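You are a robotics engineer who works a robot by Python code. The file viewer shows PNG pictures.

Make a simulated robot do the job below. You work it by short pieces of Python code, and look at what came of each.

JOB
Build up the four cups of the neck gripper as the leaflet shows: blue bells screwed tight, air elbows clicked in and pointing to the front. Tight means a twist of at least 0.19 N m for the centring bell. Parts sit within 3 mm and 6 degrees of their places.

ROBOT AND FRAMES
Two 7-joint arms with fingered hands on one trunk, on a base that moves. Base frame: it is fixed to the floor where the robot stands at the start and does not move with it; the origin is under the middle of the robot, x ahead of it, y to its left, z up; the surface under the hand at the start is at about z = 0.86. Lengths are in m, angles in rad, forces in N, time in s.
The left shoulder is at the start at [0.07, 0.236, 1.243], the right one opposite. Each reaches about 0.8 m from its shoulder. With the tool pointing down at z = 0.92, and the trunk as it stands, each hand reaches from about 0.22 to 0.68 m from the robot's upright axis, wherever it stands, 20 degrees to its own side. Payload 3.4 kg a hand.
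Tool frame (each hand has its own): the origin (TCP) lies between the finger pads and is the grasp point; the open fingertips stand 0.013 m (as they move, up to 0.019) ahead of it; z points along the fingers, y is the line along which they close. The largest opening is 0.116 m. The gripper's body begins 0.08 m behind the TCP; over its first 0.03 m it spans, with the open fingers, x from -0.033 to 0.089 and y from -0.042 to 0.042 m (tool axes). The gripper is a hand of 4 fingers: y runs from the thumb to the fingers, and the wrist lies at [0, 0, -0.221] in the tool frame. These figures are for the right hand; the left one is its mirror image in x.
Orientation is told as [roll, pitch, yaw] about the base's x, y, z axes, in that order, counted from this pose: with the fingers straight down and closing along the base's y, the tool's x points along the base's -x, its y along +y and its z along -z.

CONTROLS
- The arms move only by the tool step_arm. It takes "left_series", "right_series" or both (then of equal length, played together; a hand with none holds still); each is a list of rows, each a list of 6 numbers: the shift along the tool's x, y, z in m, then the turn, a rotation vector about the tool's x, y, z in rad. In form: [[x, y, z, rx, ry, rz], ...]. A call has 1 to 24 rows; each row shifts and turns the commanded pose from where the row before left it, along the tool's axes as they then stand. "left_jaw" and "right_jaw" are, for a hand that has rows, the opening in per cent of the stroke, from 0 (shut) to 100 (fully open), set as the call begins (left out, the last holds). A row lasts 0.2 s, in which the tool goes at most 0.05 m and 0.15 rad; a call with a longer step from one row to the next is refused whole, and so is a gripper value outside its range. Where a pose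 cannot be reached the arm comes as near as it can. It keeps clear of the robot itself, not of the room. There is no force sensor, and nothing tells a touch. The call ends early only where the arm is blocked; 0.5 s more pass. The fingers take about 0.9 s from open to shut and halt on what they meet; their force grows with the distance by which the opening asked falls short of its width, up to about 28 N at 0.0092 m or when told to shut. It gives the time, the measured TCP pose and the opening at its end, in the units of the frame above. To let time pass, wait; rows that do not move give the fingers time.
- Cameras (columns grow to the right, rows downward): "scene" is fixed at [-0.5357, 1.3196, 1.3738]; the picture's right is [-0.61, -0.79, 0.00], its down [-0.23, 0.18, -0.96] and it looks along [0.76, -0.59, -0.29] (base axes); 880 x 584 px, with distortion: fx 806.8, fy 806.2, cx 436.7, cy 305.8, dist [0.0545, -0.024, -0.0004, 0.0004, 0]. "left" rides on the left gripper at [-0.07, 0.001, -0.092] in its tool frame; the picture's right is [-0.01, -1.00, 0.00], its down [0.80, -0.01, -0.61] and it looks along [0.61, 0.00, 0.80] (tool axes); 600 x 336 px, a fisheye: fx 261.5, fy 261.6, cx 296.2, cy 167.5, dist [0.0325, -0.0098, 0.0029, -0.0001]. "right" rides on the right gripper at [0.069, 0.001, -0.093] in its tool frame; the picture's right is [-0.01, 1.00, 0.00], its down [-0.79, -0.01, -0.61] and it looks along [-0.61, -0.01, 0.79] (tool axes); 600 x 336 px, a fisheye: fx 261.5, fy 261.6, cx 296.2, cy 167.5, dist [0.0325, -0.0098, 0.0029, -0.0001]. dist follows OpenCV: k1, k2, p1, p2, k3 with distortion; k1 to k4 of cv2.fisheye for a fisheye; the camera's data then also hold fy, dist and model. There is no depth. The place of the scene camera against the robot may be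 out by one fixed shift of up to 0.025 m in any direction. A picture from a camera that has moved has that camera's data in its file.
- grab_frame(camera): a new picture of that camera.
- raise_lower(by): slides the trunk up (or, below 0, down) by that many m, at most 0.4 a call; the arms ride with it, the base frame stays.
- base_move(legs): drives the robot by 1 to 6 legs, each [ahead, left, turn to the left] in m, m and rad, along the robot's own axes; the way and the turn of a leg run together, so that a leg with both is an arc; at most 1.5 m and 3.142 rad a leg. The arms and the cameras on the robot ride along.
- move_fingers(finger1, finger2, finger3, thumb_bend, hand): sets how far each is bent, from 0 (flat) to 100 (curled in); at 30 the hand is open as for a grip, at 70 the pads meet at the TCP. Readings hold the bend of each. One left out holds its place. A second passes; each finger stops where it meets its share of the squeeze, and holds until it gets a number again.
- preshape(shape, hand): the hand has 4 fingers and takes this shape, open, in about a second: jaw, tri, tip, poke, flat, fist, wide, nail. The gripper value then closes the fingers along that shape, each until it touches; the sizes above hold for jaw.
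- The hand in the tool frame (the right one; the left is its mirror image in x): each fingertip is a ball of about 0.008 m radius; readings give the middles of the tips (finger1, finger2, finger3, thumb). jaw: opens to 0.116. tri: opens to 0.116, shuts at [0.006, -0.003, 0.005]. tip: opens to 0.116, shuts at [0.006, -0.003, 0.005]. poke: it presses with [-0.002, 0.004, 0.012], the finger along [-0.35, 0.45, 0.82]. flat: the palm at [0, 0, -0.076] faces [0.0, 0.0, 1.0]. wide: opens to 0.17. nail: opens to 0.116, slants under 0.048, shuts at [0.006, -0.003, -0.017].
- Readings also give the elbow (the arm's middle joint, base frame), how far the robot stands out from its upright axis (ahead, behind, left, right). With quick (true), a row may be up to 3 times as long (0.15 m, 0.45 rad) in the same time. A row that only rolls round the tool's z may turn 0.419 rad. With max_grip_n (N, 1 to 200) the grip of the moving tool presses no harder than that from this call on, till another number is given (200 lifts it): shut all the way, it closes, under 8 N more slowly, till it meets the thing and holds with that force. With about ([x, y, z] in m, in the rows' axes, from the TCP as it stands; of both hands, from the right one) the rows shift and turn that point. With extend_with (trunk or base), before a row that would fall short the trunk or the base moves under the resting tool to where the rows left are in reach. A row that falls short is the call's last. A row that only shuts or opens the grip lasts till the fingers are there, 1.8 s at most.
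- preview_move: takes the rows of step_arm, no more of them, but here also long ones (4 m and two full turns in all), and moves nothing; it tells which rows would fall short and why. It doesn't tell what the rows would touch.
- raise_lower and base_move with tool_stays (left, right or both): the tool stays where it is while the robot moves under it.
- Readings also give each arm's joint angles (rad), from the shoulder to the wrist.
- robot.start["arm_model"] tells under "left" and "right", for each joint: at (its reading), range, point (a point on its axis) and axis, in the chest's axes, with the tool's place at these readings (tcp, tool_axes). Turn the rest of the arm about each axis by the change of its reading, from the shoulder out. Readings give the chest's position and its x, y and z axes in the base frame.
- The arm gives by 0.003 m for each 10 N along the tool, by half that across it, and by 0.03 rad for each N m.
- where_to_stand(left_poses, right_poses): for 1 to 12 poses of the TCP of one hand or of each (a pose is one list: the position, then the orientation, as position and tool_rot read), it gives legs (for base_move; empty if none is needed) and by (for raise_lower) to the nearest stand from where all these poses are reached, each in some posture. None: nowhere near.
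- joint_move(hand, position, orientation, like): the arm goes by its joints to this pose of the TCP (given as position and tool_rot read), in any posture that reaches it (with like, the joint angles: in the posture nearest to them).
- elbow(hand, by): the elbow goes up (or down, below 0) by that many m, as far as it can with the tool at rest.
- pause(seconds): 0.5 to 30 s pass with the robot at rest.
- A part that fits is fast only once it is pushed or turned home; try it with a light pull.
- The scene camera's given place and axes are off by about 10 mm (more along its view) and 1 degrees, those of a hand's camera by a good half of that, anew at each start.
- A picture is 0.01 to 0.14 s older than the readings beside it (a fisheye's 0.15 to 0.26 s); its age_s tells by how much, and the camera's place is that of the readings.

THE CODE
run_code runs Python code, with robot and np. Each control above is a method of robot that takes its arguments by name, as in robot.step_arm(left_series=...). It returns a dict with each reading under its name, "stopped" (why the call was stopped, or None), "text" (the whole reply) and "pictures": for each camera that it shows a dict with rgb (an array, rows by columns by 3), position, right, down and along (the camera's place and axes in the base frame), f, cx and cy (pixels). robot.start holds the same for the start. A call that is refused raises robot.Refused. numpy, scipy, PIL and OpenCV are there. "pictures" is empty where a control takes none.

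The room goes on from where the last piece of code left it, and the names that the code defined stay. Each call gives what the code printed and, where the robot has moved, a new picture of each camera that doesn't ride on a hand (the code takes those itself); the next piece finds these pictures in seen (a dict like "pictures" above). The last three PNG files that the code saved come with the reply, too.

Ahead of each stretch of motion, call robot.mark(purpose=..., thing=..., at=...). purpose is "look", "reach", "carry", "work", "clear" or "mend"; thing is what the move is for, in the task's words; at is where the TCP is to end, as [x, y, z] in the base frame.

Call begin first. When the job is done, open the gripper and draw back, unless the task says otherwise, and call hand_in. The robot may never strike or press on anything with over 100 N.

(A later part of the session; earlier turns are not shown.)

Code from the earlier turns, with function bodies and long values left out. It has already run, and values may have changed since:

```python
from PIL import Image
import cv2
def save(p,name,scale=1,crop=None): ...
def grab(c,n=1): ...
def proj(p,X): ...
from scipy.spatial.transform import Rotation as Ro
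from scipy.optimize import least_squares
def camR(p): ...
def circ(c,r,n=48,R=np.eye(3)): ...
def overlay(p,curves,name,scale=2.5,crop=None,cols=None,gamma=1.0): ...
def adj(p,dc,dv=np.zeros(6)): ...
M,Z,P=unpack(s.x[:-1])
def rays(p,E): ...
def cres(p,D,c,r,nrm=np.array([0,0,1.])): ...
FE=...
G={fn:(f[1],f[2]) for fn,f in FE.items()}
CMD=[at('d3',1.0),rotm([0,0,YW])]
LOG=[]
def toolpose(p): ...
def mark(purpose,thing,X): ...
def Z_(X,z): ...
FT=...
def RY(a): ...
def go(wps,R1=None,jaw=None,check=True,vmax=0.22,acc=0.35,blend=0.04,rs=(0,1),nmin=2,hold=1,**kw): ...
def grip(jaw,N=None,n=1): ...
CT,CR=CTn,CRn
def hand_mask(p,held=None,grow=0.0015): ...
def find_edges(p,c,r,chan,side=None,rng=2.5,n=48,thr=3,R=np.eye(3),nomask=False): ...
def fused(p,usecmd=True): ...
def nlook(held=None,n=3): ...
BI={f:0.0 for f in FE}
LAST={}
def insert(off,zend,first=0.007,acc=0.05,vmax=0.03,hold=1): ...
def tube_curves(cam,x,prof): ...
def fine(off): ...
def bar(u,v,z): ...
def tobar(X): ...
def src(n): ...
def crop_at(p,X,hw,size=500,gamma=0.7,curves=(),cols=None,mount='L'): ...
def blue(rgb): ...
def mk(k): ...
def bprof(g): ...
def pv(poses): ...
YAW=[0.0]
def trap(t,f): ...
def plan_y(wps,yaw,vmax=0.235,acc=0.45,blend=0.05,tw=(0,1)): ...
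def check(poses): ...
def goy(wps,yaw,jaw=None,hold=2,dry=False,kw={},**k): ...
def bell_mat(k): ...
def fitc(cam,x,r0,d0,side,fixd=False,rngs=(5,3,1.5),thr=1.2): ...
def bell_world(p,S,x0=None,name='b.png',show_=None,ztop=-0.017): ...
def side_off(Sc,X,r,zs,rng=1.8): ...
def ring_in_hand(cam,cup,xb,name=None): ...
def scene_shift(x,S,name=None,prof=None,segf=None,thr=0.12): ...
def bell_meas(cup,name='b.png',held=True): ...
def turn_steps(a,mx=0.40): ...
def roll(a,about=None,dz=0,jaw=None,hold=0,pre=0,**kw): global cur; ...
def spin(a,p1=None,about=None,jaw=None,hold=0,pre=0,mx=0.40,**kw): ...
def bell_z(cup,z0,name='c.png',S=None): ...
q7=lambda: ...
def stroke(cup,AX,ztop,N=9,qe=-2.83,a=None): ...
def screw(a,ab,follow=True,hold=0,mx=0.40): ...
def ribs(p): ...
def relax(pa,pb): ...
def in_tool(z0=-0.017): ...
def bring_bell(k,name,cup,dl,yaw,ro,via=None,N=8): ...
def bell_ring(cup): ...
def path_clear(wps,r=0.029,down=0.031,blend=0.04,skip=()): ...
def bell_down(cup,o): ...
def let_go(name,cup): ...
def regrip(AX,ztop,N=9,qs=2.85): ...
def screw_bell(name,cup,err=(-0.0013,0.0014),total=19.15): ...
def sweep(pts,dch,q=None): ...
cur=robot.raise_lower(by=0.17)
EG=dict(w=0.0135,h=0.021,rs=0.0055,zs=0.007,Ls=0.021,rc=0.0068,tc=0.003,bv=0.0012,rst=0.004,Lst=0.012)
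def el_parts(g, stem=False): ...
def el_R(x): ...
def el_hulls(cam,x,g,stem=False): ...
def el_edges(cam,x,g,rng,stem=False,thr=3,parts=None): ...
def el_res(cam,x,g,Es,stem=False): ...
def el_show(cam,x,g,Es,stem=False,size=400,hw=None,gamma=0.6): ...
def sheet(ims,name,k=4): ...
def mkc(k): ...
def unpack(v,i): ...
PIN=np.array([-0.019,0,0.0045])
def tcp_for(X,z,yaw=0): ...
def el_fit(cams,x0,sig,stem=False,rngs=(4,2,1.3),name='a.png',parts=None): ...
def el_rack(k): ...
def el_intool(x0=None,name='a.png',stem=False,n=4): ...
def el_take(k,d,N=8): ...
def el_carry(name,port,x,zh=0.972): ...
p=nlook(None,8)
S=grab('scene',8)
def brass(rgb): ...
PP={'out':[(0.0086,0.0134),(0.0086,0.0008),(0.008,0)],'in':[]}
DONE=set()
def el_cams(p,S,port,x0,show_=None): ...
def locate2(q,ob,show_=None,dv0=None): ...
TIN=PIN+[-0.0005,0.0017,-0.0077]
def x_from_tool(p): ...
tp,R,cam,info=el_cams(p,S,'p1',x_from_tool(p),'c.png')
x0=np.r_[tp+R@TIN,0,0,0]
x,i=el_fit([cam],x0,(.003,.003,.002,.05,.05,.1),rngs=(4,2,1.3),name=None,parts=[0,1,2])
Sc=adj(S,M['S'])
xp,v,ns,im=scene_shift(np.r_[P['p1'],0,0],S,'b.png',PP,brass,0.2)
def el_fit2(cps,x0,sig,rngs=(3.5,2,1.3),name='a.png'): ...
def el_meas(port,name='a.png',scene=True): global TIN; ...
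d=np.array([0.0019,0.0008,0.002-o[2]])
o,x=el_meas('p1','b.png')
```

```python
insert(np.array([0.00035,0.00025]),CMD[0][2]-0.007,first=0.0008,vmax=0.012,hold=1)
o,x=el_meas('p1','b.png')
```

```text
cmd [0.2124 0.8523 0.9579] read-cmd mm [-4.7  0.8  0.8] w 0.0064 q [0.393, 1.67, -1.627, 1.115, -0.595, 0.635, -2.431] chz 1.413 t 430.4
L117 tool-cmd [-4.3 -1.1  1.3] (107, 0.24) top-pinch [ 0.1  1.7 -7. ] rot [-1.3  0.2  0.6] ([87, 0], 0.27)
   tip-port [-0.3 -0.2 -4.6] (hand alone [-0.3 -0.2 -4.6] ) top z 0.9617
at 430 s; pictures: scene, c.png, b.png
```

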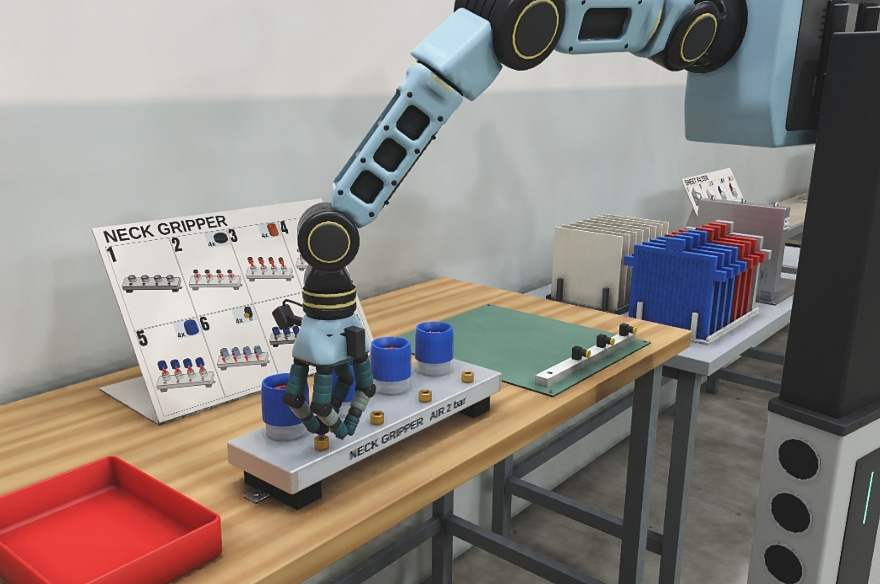

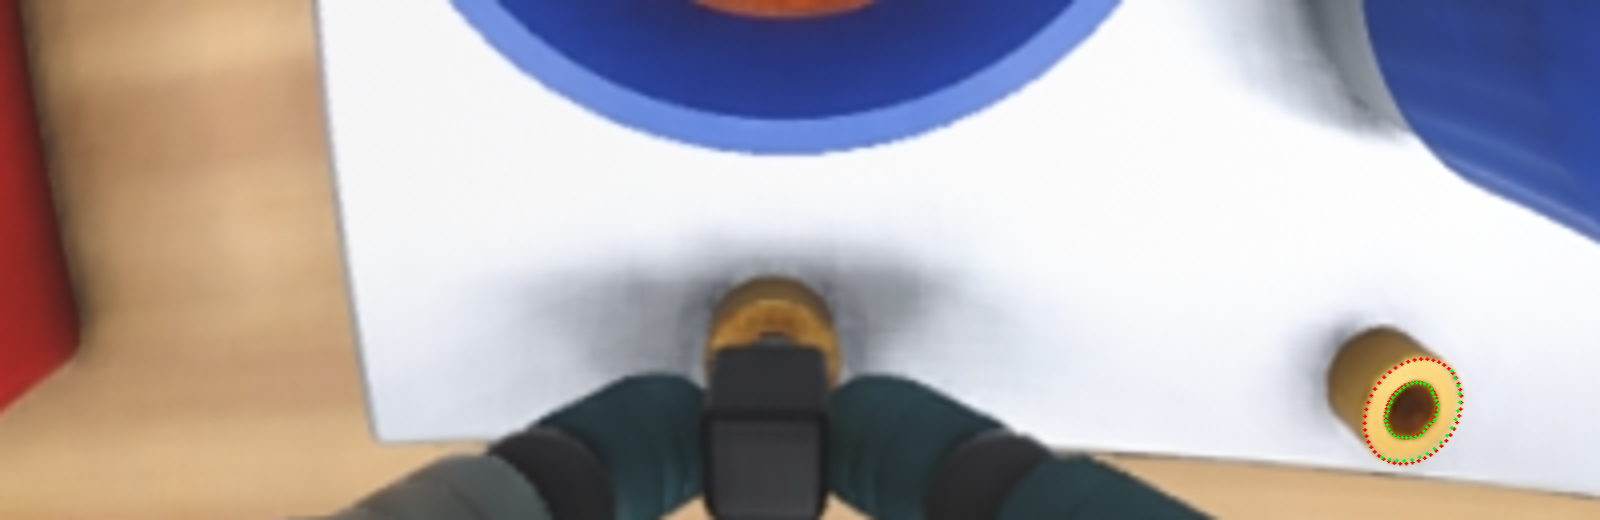

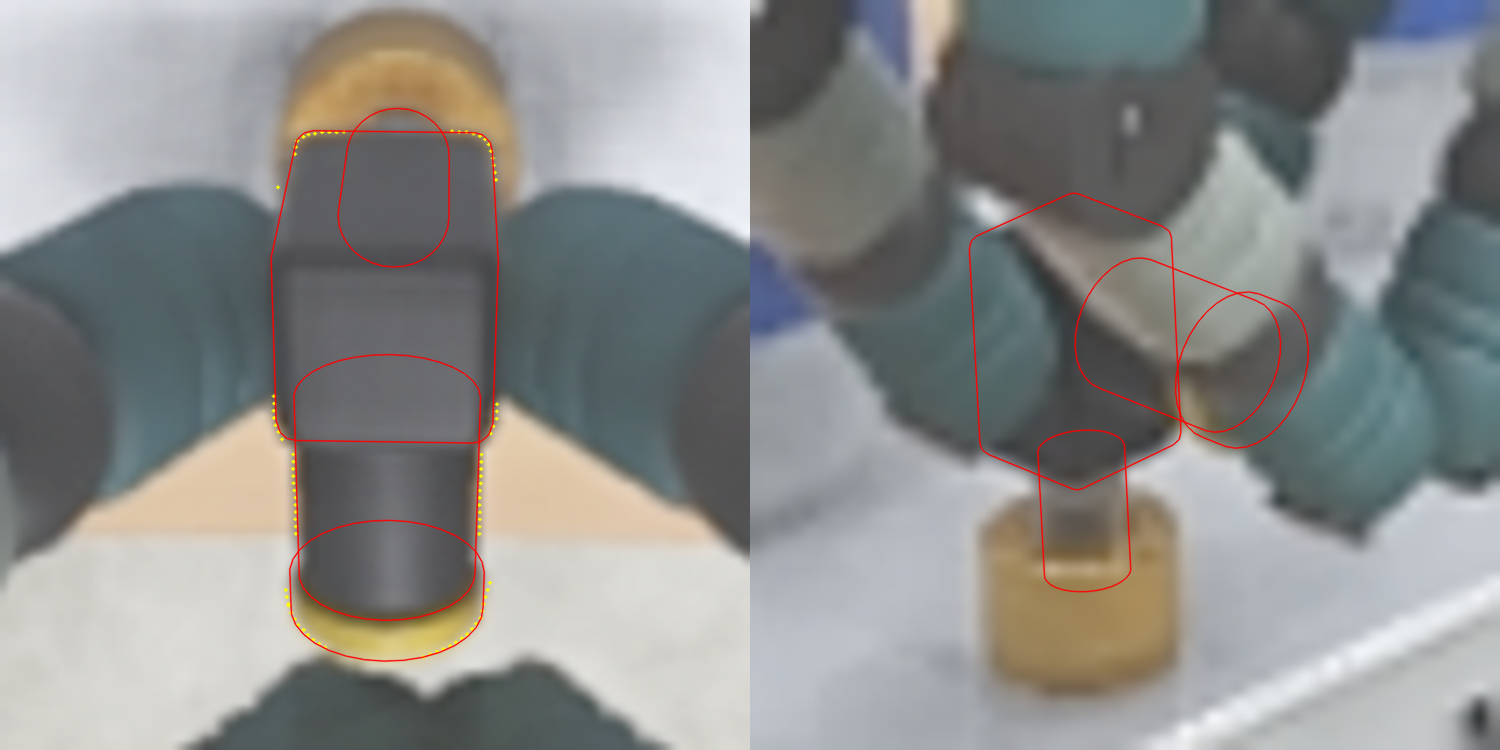

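```python
mark('work','air elbow 1',Z_(CMD[0],0.9505))
go([CMD[0]+[0,0,-0.0074-0.004]],acc=0.05,vmax=0.015,hold=1,jaw=0,max_grip_n=20); print(cur['left_fingertips'])
o,x=el_meas('p1','b.png',scene=False); c=proj(adj(S,M['S']),P['p1'])[0]; save(LAST['S'],'a.png',14,(int(c[0])-30,int(c[1])-40,int(c[0])+35,int(c[1])+20))
```

```text
cmd [0.2124 0.8523 0.9465] read-cmd mm [-3.2 -0.1  4.5] w 0.0068 q [0.389, 1.637, -1.635, 1.082, -0.571, 0.627, -2.45] chz 1.4121 t 431.8
[[-0.0191, 0.0131, 0.0045], [0.0194, 0.0026, 0.0043], [0.0191, -0.0057, 0.0032], [-0.0187, -0.0101, 0.0032]]
L118 tool-cmd [-3.6 -1.   4.7] (107, 0.2) top-pinch [-0.1  1.9 -8.3] rot [-1.4  0.9  0.6] ([76], 0.29)
   tip-port [  0.1  -0.2 -11.3] (hand alone [  0.2  -0.2 -11.2] ) top z 0.9550
at 432 s; pictures: scene, c.png, b.png, a.png
```

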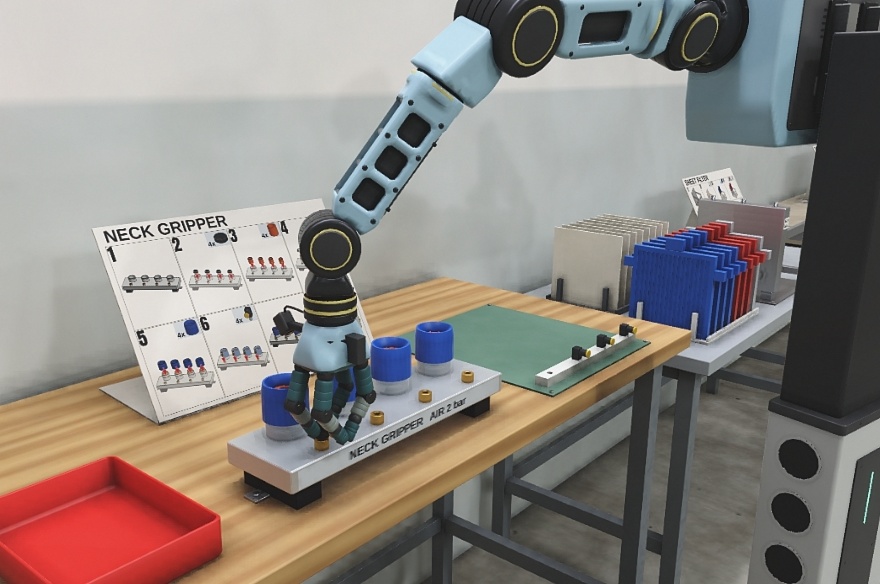

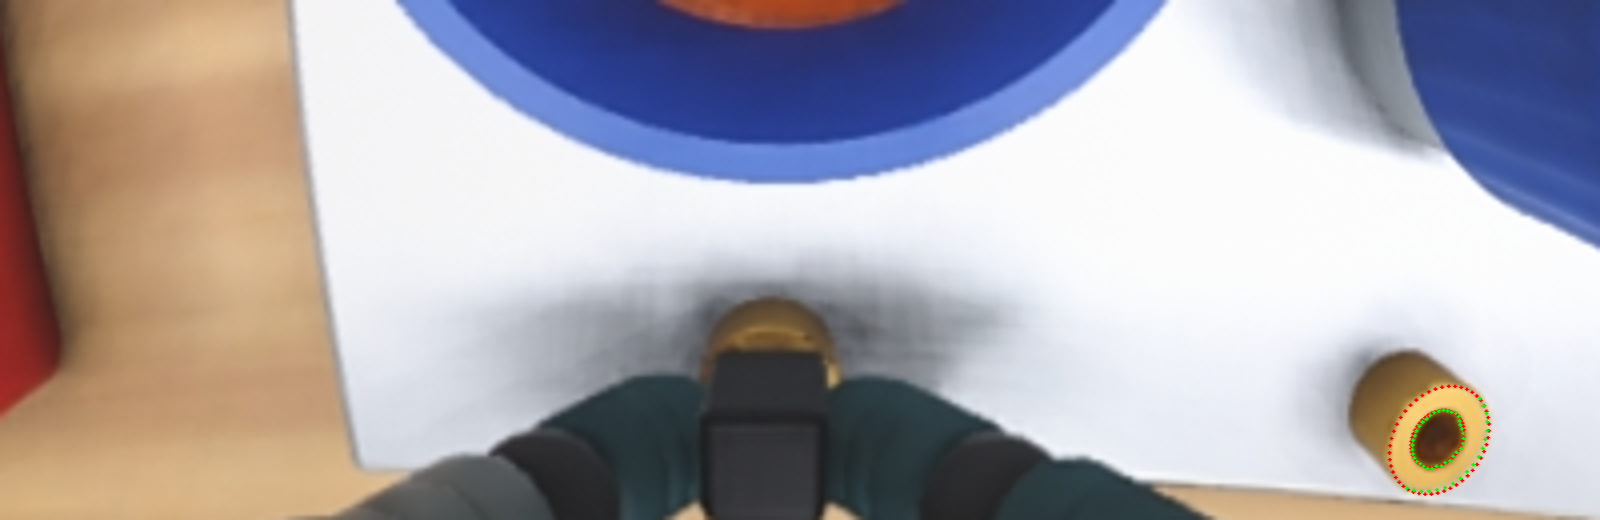

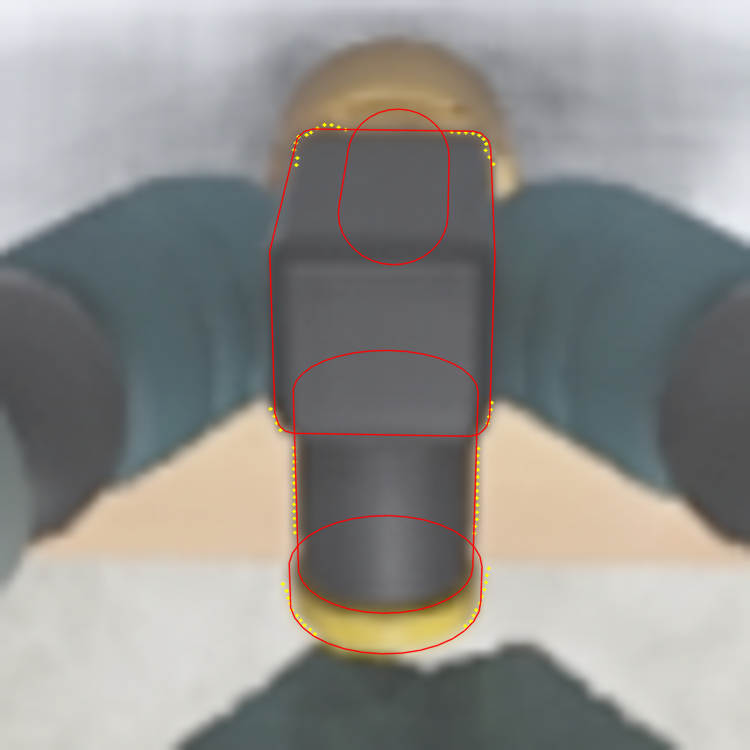

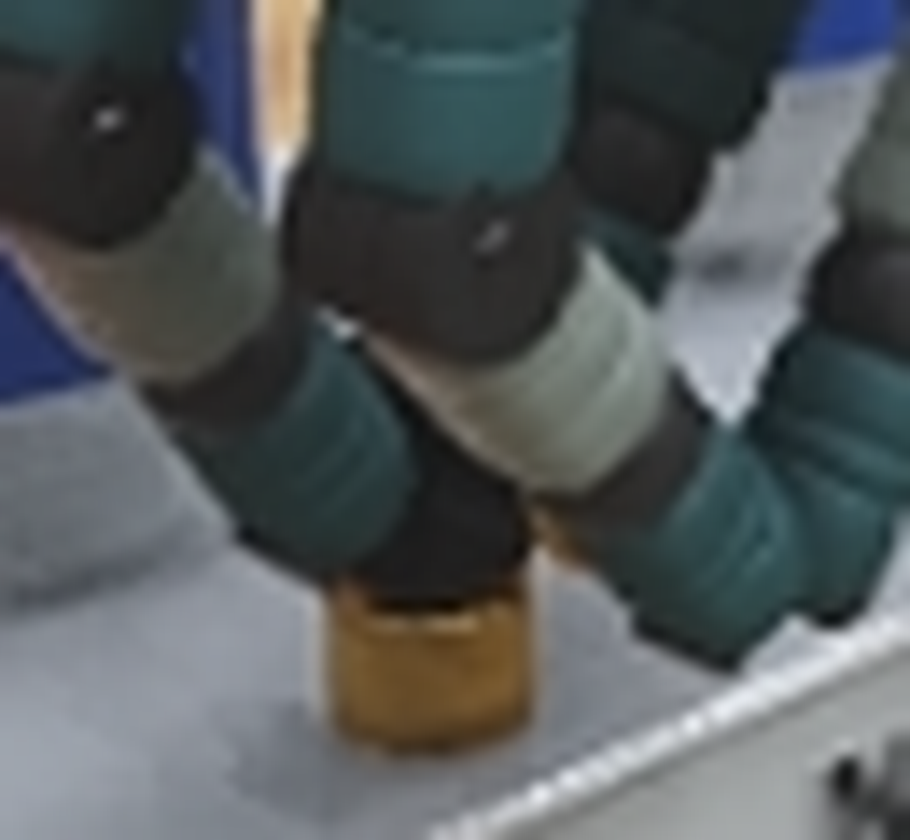

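```python
Sa=LAST['S']
go([CMD[0]+[0,0,-0.0035]],acc=0.05,vmax=0.015,hold=1); print(cur['left_fingertips'])
o,x=el_meas('p1','b.png',scene=False); box=(int(c[0])-25,int(c[1])-25,int(c[0])+25,int(c[1])+20)
Image.fromarray(np.hstack([overlay(s,[],None,16,box,gamma=0.7) for s in (Sa,LAST['S'])])).save('a.png')
```

```text
cmd [0.2124 0.8523 0.943 ] read-cmd mm [-3.9  0.3  7. ] w 0.007 q [0.387, 1.634, -1.641, 1.075, -0.555, 0.621, -2.463] chz 1.4126 t 432.7
[[-0.0191, 0.0131, 0.0045], [0.0194, 0.0026, 0.0043], [0.0191, -0.0057, 0.0032], [-0.0187, -0.0101, 0.0032]]
L119 tool-cmd [-3.9 -1.4  7. ] (107, 0.18) top-pinch [-0.5  1.8 -9.3] rot [-0.7  1.3  1. ] ([71], 0.2)
   tip-port [ -0.1  -0.2 -11.4] (hand alone [ -0.   -0.2 -11.4] ) top z 0.9549
at 433 s; pictures: scene, c.png, b.png, a.png
```

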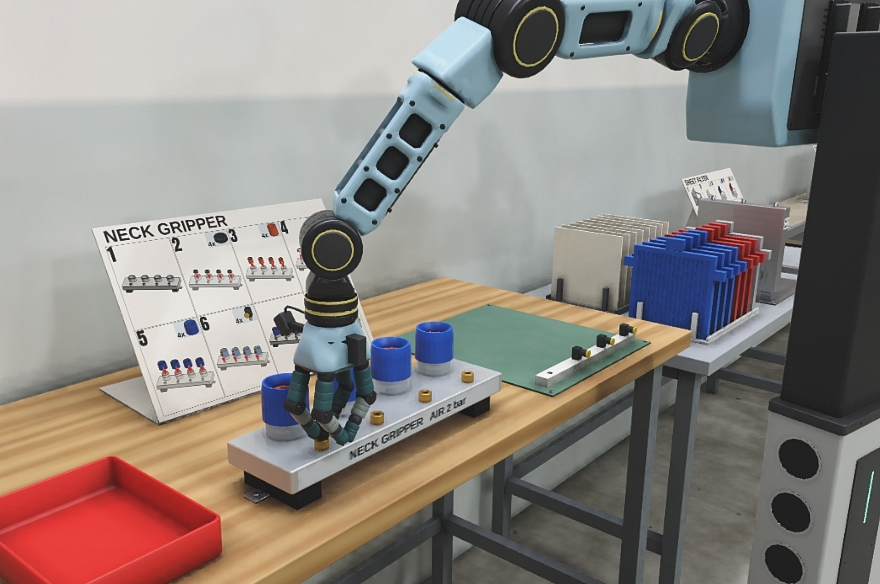

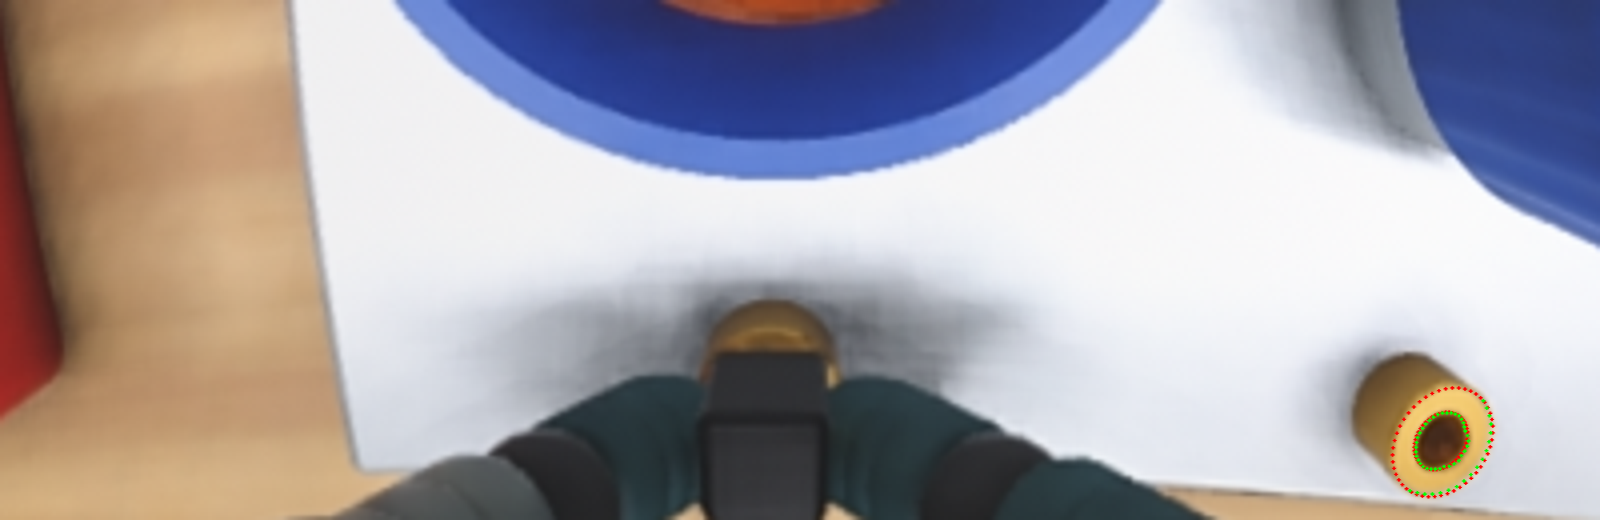

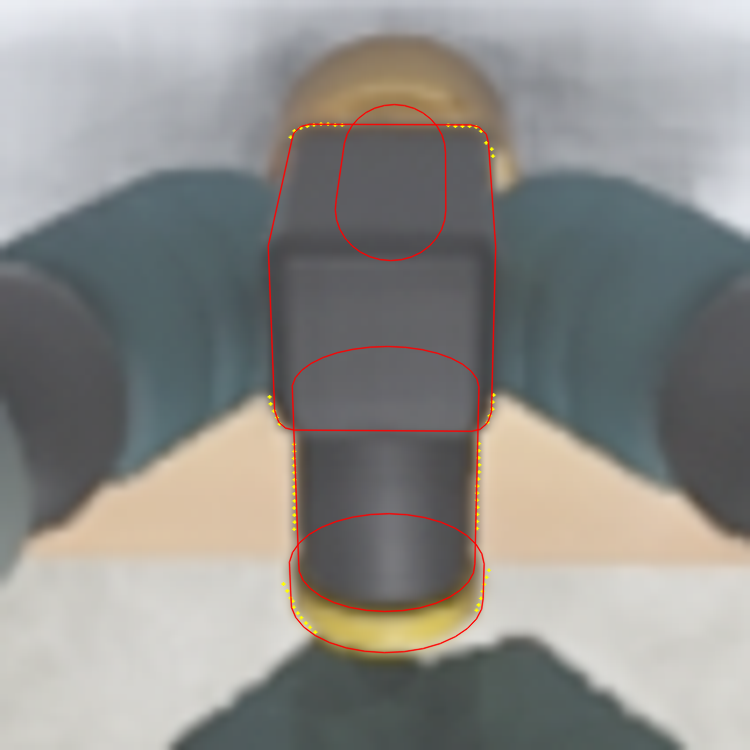

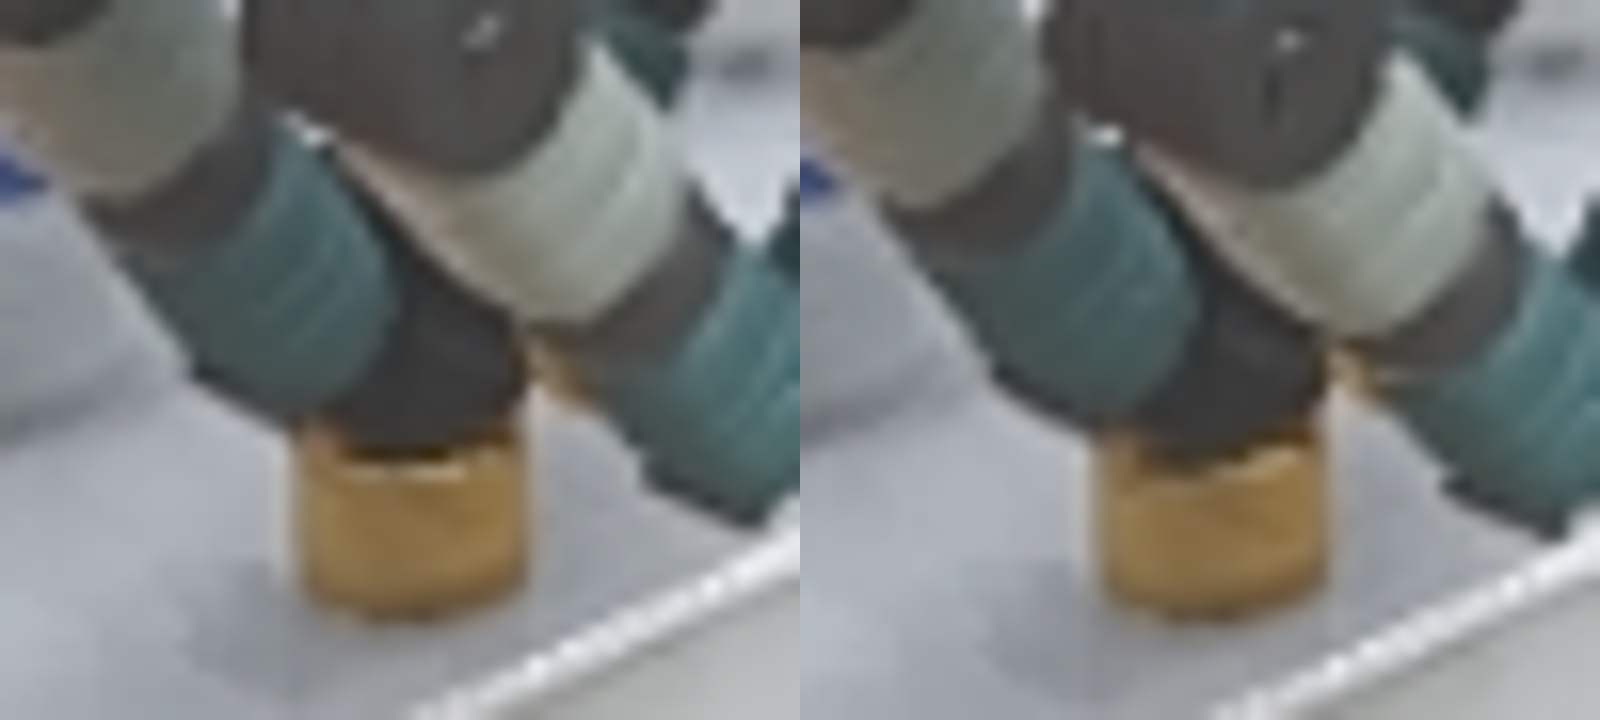

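```python
Sa=LAST['S']
go([Z_(CMD[0],0.9535)],acc=0.06,vmax=0.02,hold=1); print(cur['left_fingertips'])
o,x=el_meas('p1','b.png',scene=False)
Image.fromarray(np.hstack([overlay(s,[],None,16,box,gamma=0.7) for s in (Sa,LAST['S'])])).save('a.png')
```

```text
cmd [0.2124 0.8523 0.9535] read-cmd mm [-3.8  0.2 -2. ] w 0.0067 q [0.386, 1.651, -1.628, 1.098, -0.586, 0.632, -2.438] chz 1.4124 t 434.0
[[-0.0191, 0.0131, 0.0045], [0.0194, 0.0026, 0.0043], [0.0191, -0.0057, 0.0032], [-0.0187, -0.0101, 0.0032]]
L120 tool-cmd [-3.6 -0.9 -1.4] (107, 0.19) top-pinch [-0.1  1.5 -7.8] rot [-0.8 -0.2  0.4] ([74], 0.17)
   tip-port [  0.8   0.  -10.9] (hand alone [  0.8  -0.1 -11. ] ) top z 0.9554
at 434 s; pictures: scene, c.png, b.png, a.png
```

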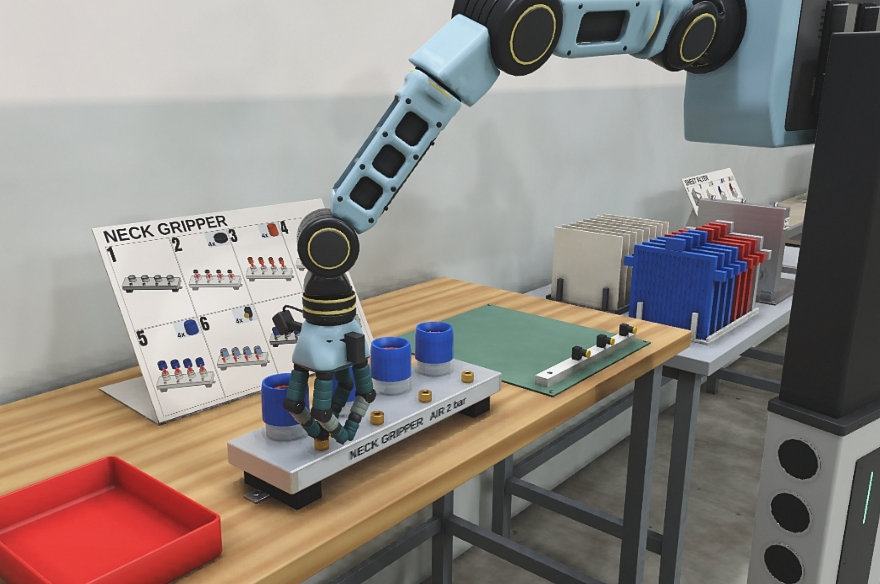

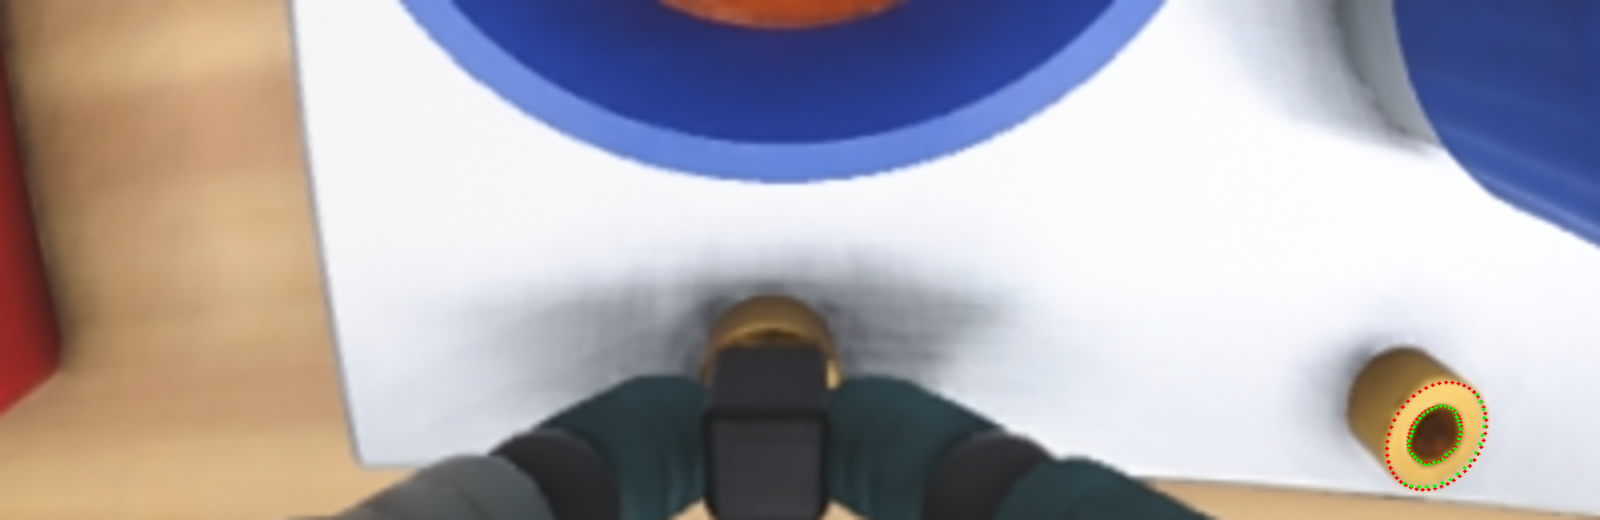

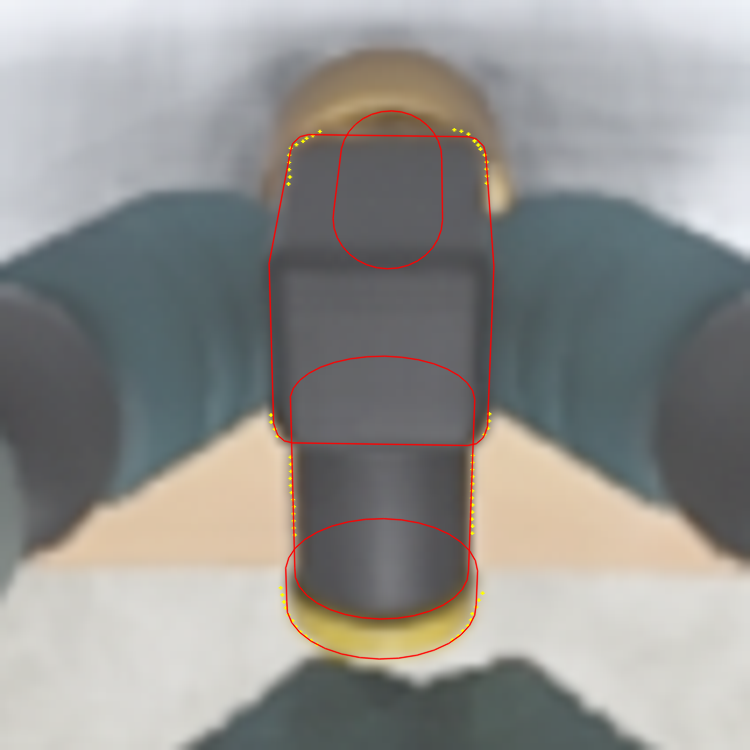

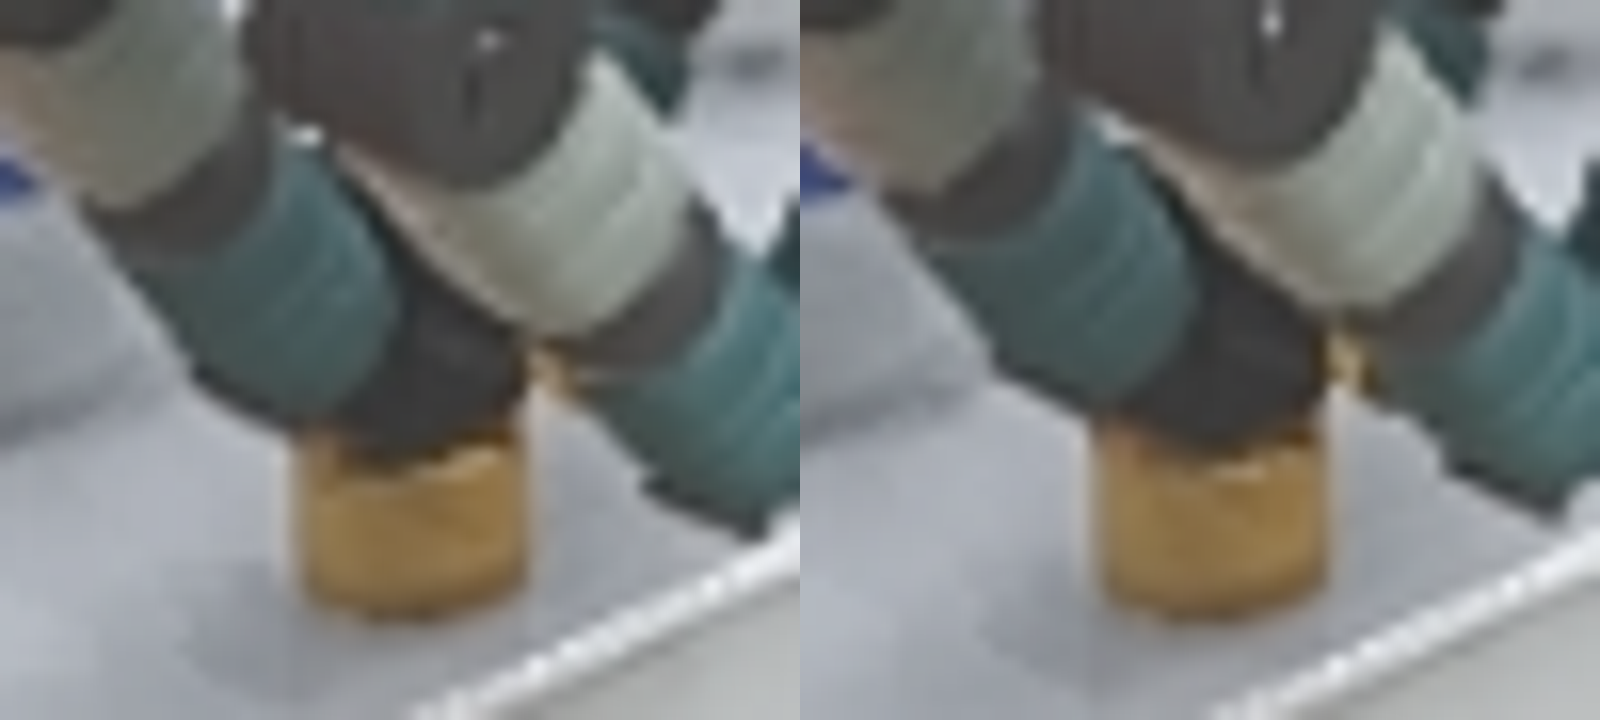

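```python
up=[];dn=[]
for a,b_ in zip(LOG[:-1],LOG[1:]):
    dz=b_[0][2]-a[0][2]; dxy=np.linalg.norm(b_[0][:2]-a[0][:2]); e=(b_[2]['left_position'][2]-b_[0][2])*1e3
    if dxy<0.01 and dz>0.003: up.append((round(dz*1e3,1),round(e,1)))
    if dxy<0.01 and dz<-0.003: dn.append(round(e,1))
print(up); print(np.median(dn),np.std(dn),dn)
```

```text
[(np.float64(35.0), np.float64(0.3)), (np.float64(27.7), np.float64(-0.1)), (np.float64(7.5), np.float64(-0.5)), (np.float64(3.8), np.float64(-0.5)), (np.float64(10.5), np.float64(-2.0))]
0.8500000000000001 1.7005042421707168 [np.float64(0.1), np.float64(0.9), np.float64(3.0), np.float64(1.2), np.float64(0.4), np.float64(1.9), np.float64(0.9), np.float64(0.5), np.float64(0.0), np.float64(-0.6), np.float64(0.5), np.float64(3.3), np.float64(0.1), np.float64(1.6), np.float64(-0.6), np.float64(7.3), np.float64(-0.9), np.float64(0.9), np.float64(1.5), np.float64(0.2), np.float64(0.0), np.float64(-0.8), np.float64(0.1), np.float64(-1.3), np.float64(1.0), np.float64(1.4), np.float64(-0.5), np.float64(-2.2), np.float64(0.4), np.float64(0.8), np.float64(0.3), np.float64(0.6), np.float64(0.3), np.float64(2.0), np.float64(1.5), np.float64(2.0), np.float64(0.4), np.float64(0.9), np.float64(2.0), np.float64(2.7), np.float64(0.9), np.float64(1.3), np.float64(3.9), np.float64(1.2), np.float64(0.7), np.float64(2.2), np.float64(2.0), np.float64(-0.6), np.float64(0.8), np.float64(1.8), np.float64(0.7), np.float64(0.8), np.float64(4.5), np.float64(7.0)]
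at 434 s; pictures: none, as the robot has not moved
```

```python
Sa=LAST['S']
go([Z_(CMD[0],0.9553)],acc=0.06,vmax=0.02,hold=1); print(cur['left_fingertips'])
o,x=el_meas('p1','b.png',scene=False)
Image.fromarray(np.hstack([overlay(s,[],None,16,box,gamma=0.7) for s in (Sa,LAST['S'])])).save('a.png')
```

```text
cmd [0.2124 0.8523 0.9553] read-cmd mm [-3.8  0.3 -3.5] w 0.0066 q [0.386, 1.649, -1.627, 1.096, -0.59, 0.637, -2.436] chz 1.4125 t 434.7
[[-0.0191, 0.0131, 0.0045], [0.0194, 0.0026, 0.0043], [0.0191, -0.0057, 0.0032], [-0.0187, -0.0101, 0.0032]]
L121 tool-cmd [-3.6 -0.5 -2.5] (107, 0.21) top-pinch [ 0.1  1.5 -7.2] rot [-1.5 -0.1  0.3] ([77], 0.11)
   tip-port [  0.7  -0.1 -11. ] (hand alone [  0.7  -0.1 -10.9] ) top z 0.9553
at 435 s; pictures: scene, c.png, b.png, a.png
```

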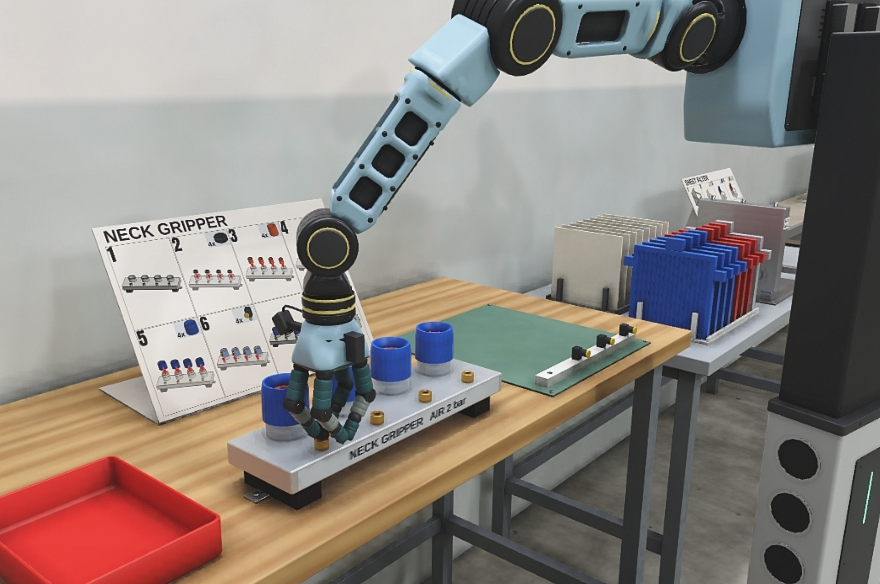

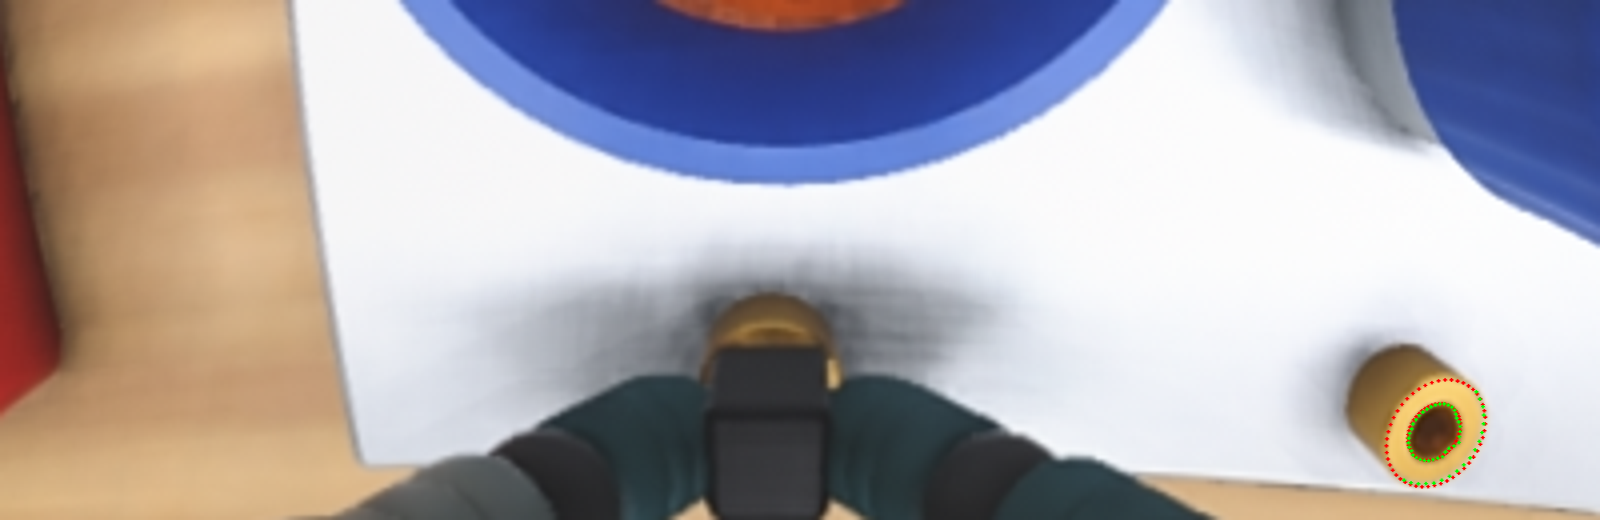

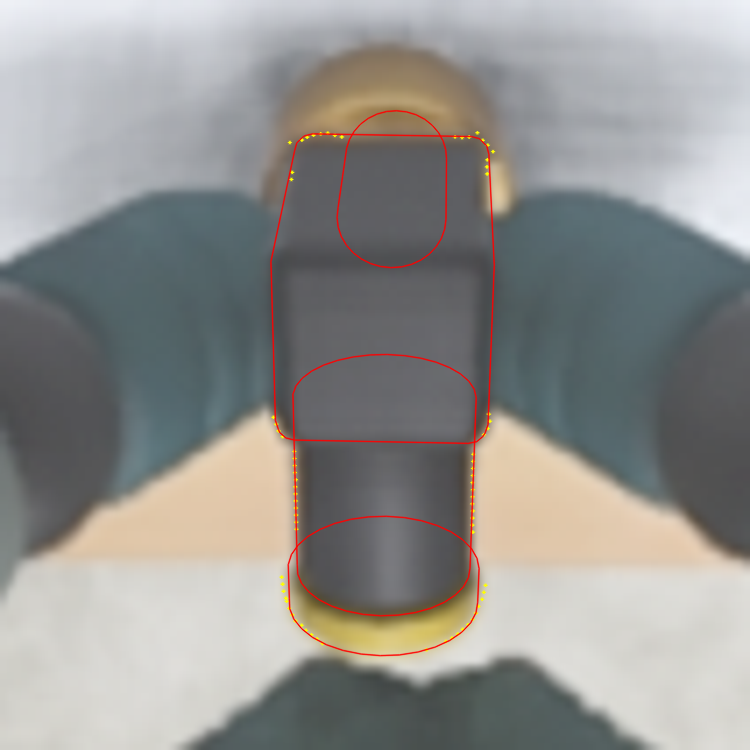

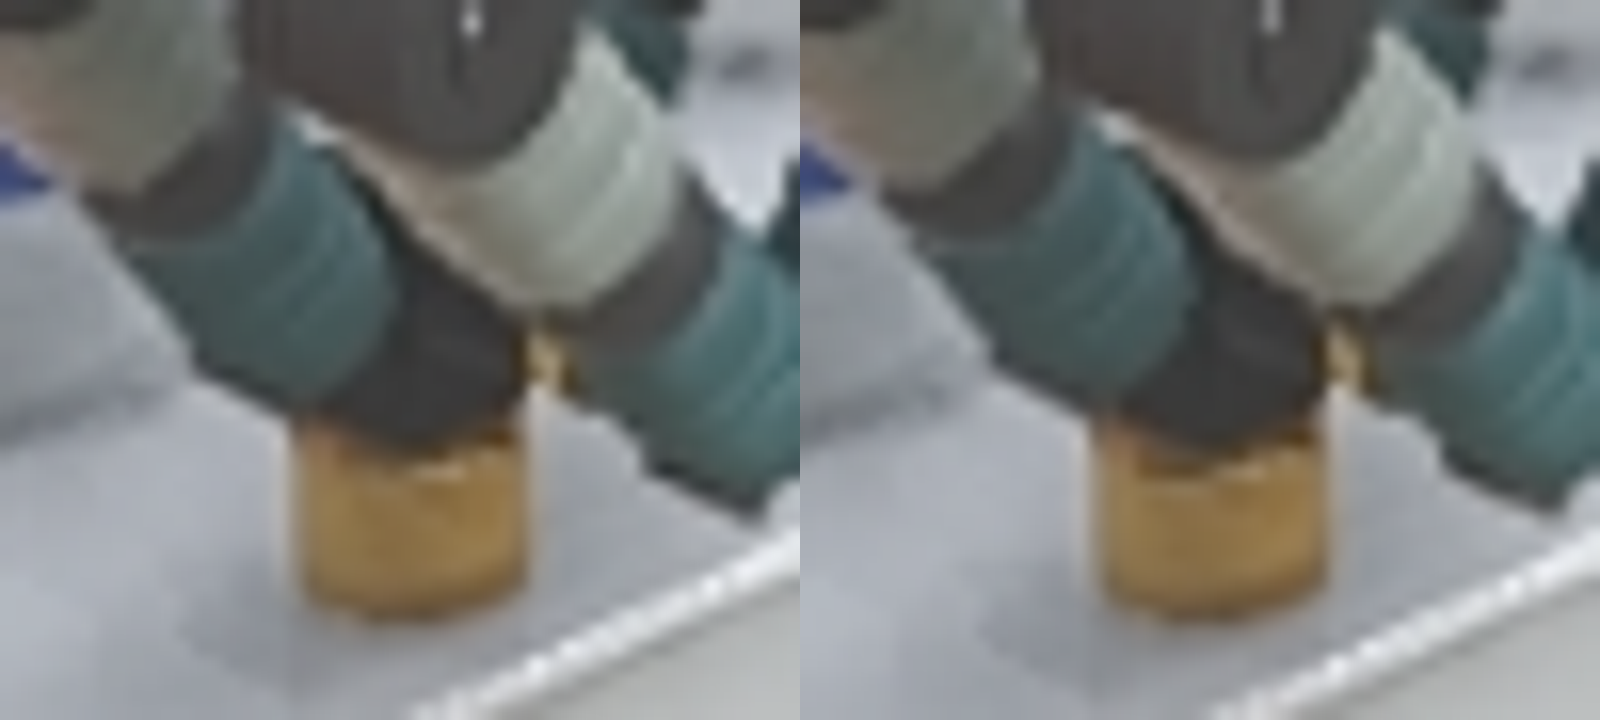

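```python
EL={}
def el_release(name,port):
    mark('clear',name,CMD[0]+[0,0,0.03]); grip(25); DONE.add(port)
    p=nlook(None,6); S=grab('scene',6); x0=np.r_[P[port][:2],0.9552,0,0,0]
    tp,R,cam,info=el_cams(p,S,port,x0,None)
    x,i=el_fit2([(cam,[0,1,2])],x0,(.002,.002,.002,.02,.02,.15),name='c.png')
    print('   seated: top-port',((x[:3]-P[port])*1e3).round(1),'rot',np.degrees(x[3:]).round(1),i,'tool-cmd',((tp-CMD[0])*1e3).round(1)); EL[port]=x
def el_reach(k,name):
    mark('reach',name,tcp_for(P[k],0.898)); T=tcp_for(P[k],0.927)
    goy([Z_(CMD[0],0.99),Z_(T,0.975),T],0,blend=0.03)
    return el_rack(k)
el_release('air elbow 1','p1')
d,x,i=el_reach('e2','air elbow 2')
```

```text
cmd [0.2124 0.8523 0.9553] read-cmd mm [-3.1 -0.2  0.9] w 0.0298 q [0.387, 1.66, -1.625, 1.105, -0.588, 0.635, -2.436] chz 1.4125 t 436.1
  tips [[-0.0193, 0.0228, 0.0041], [0.0185, 0.0219, 0.0048], [0.0191, -0.0216, 0.0048], [-0.0191, -0.0223, 0.0038]] [60.0, 60.0, 60.0, 60.0]
   seated: top-port [ 2.3  0.5 25.7] rot [ 3.5 -2.7  2. ] ([147], 0.21) tool-cmd [-3.8  0.1  0.9]
  rows 18
cmd [0.3112 0.2949 0.927 ] read-cmd mm [-3.   0.2  1.4] w 0.0298 q [0.164, 0.777, -1.117, 2.124, -2.67, 1.475, -0.19] chz 1.4128 t 440.2
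L123 e2 seen-model [1.3 0.3 1.1] seen-pinch [  2.6   1.2 -20.7] yaw 0.1 ([145], 0.19)
at 440 s; pictures: scene, c.png, a.png
```

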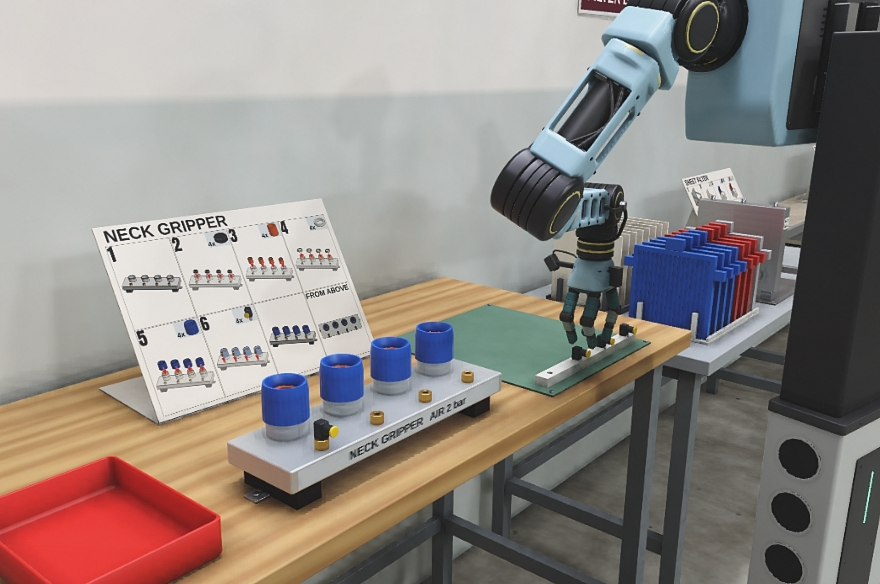

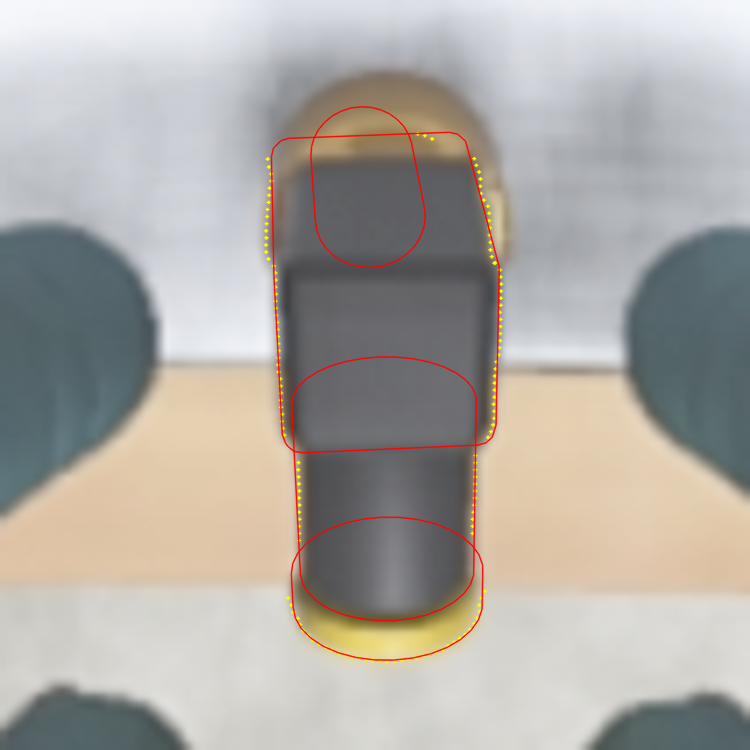

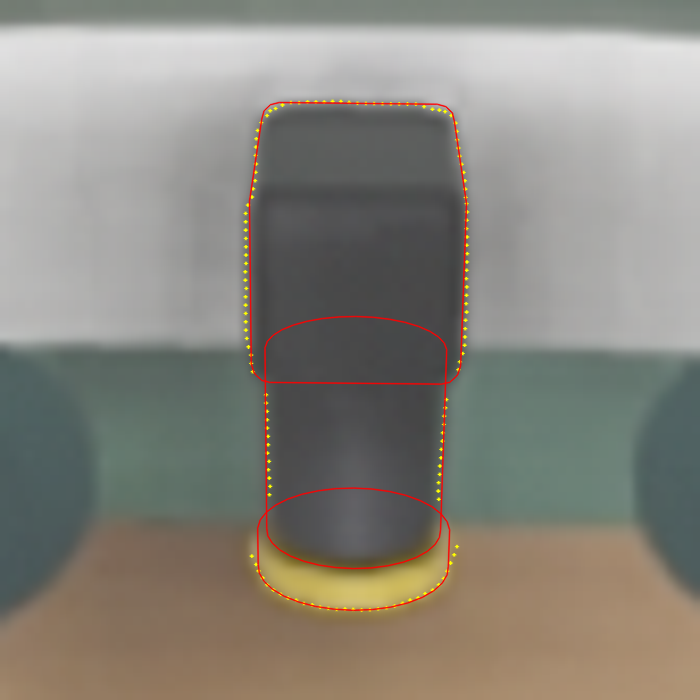

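```python
def el_scene(port,S=None,name='c.png'):
    S=S or grab('scene',10); Sc=adj(S,M['S']); m=np.zeros(Sc['rgb'].shape[:2],np.uint8)
    x,i=el_fit([Sc],np.r_[P[port][:2],0.9552,0,0,0],(.0003,.0003,.003,.01,.01,.15),rngs=(3,2,1.5),name=name)
    print('   scene',port,'top-port',((x[:3]-P[port])*1e3).round(1),'rot',np.degrees(x[3:]).round(1),i); return x
el_scene('p1',name='b.png')
x=el_take('e2',d+[-0.0003,0.0004,-0.0005])
```

```text
scene p1 top-port [ 0.1  0.1 21.7] rot [ 0.3  0.5 -0.8] ([81], 0.09)
cmd [0.3135 0.2965 0.8988] read-cmd mm [-1.2  1.5  2.3] w 0.0268 q [0.159, 0.752, -1.134, 2.028, -2.69, 1.401, -0.215] chz 1.4128 t 441.6
L124 top-pinch in tool [ 2.7 -1.1 -3.1] rot deg [ 0.7 -2.9  0.2] ([164], 0.31)
Traceback (most recent call last):
  File "code135", line 6, in <module>
    x=el_take('e2',d+[-0.0003,0.0004,-0.0005])
  File "code123", line 10, in el_take
    assert abs(o[0])<0.0025 and abs(o[1])<0.003 and -0.010<o[2]<-0.004
           ^^^^^^^^^^^^^^^^^^^^^^^^^^^^^^^^^^^^^^^^^^^^^^^^^^^^^^^^^^^
AssertionError
at 442 s; pictures: scene, b.png, c.png
```

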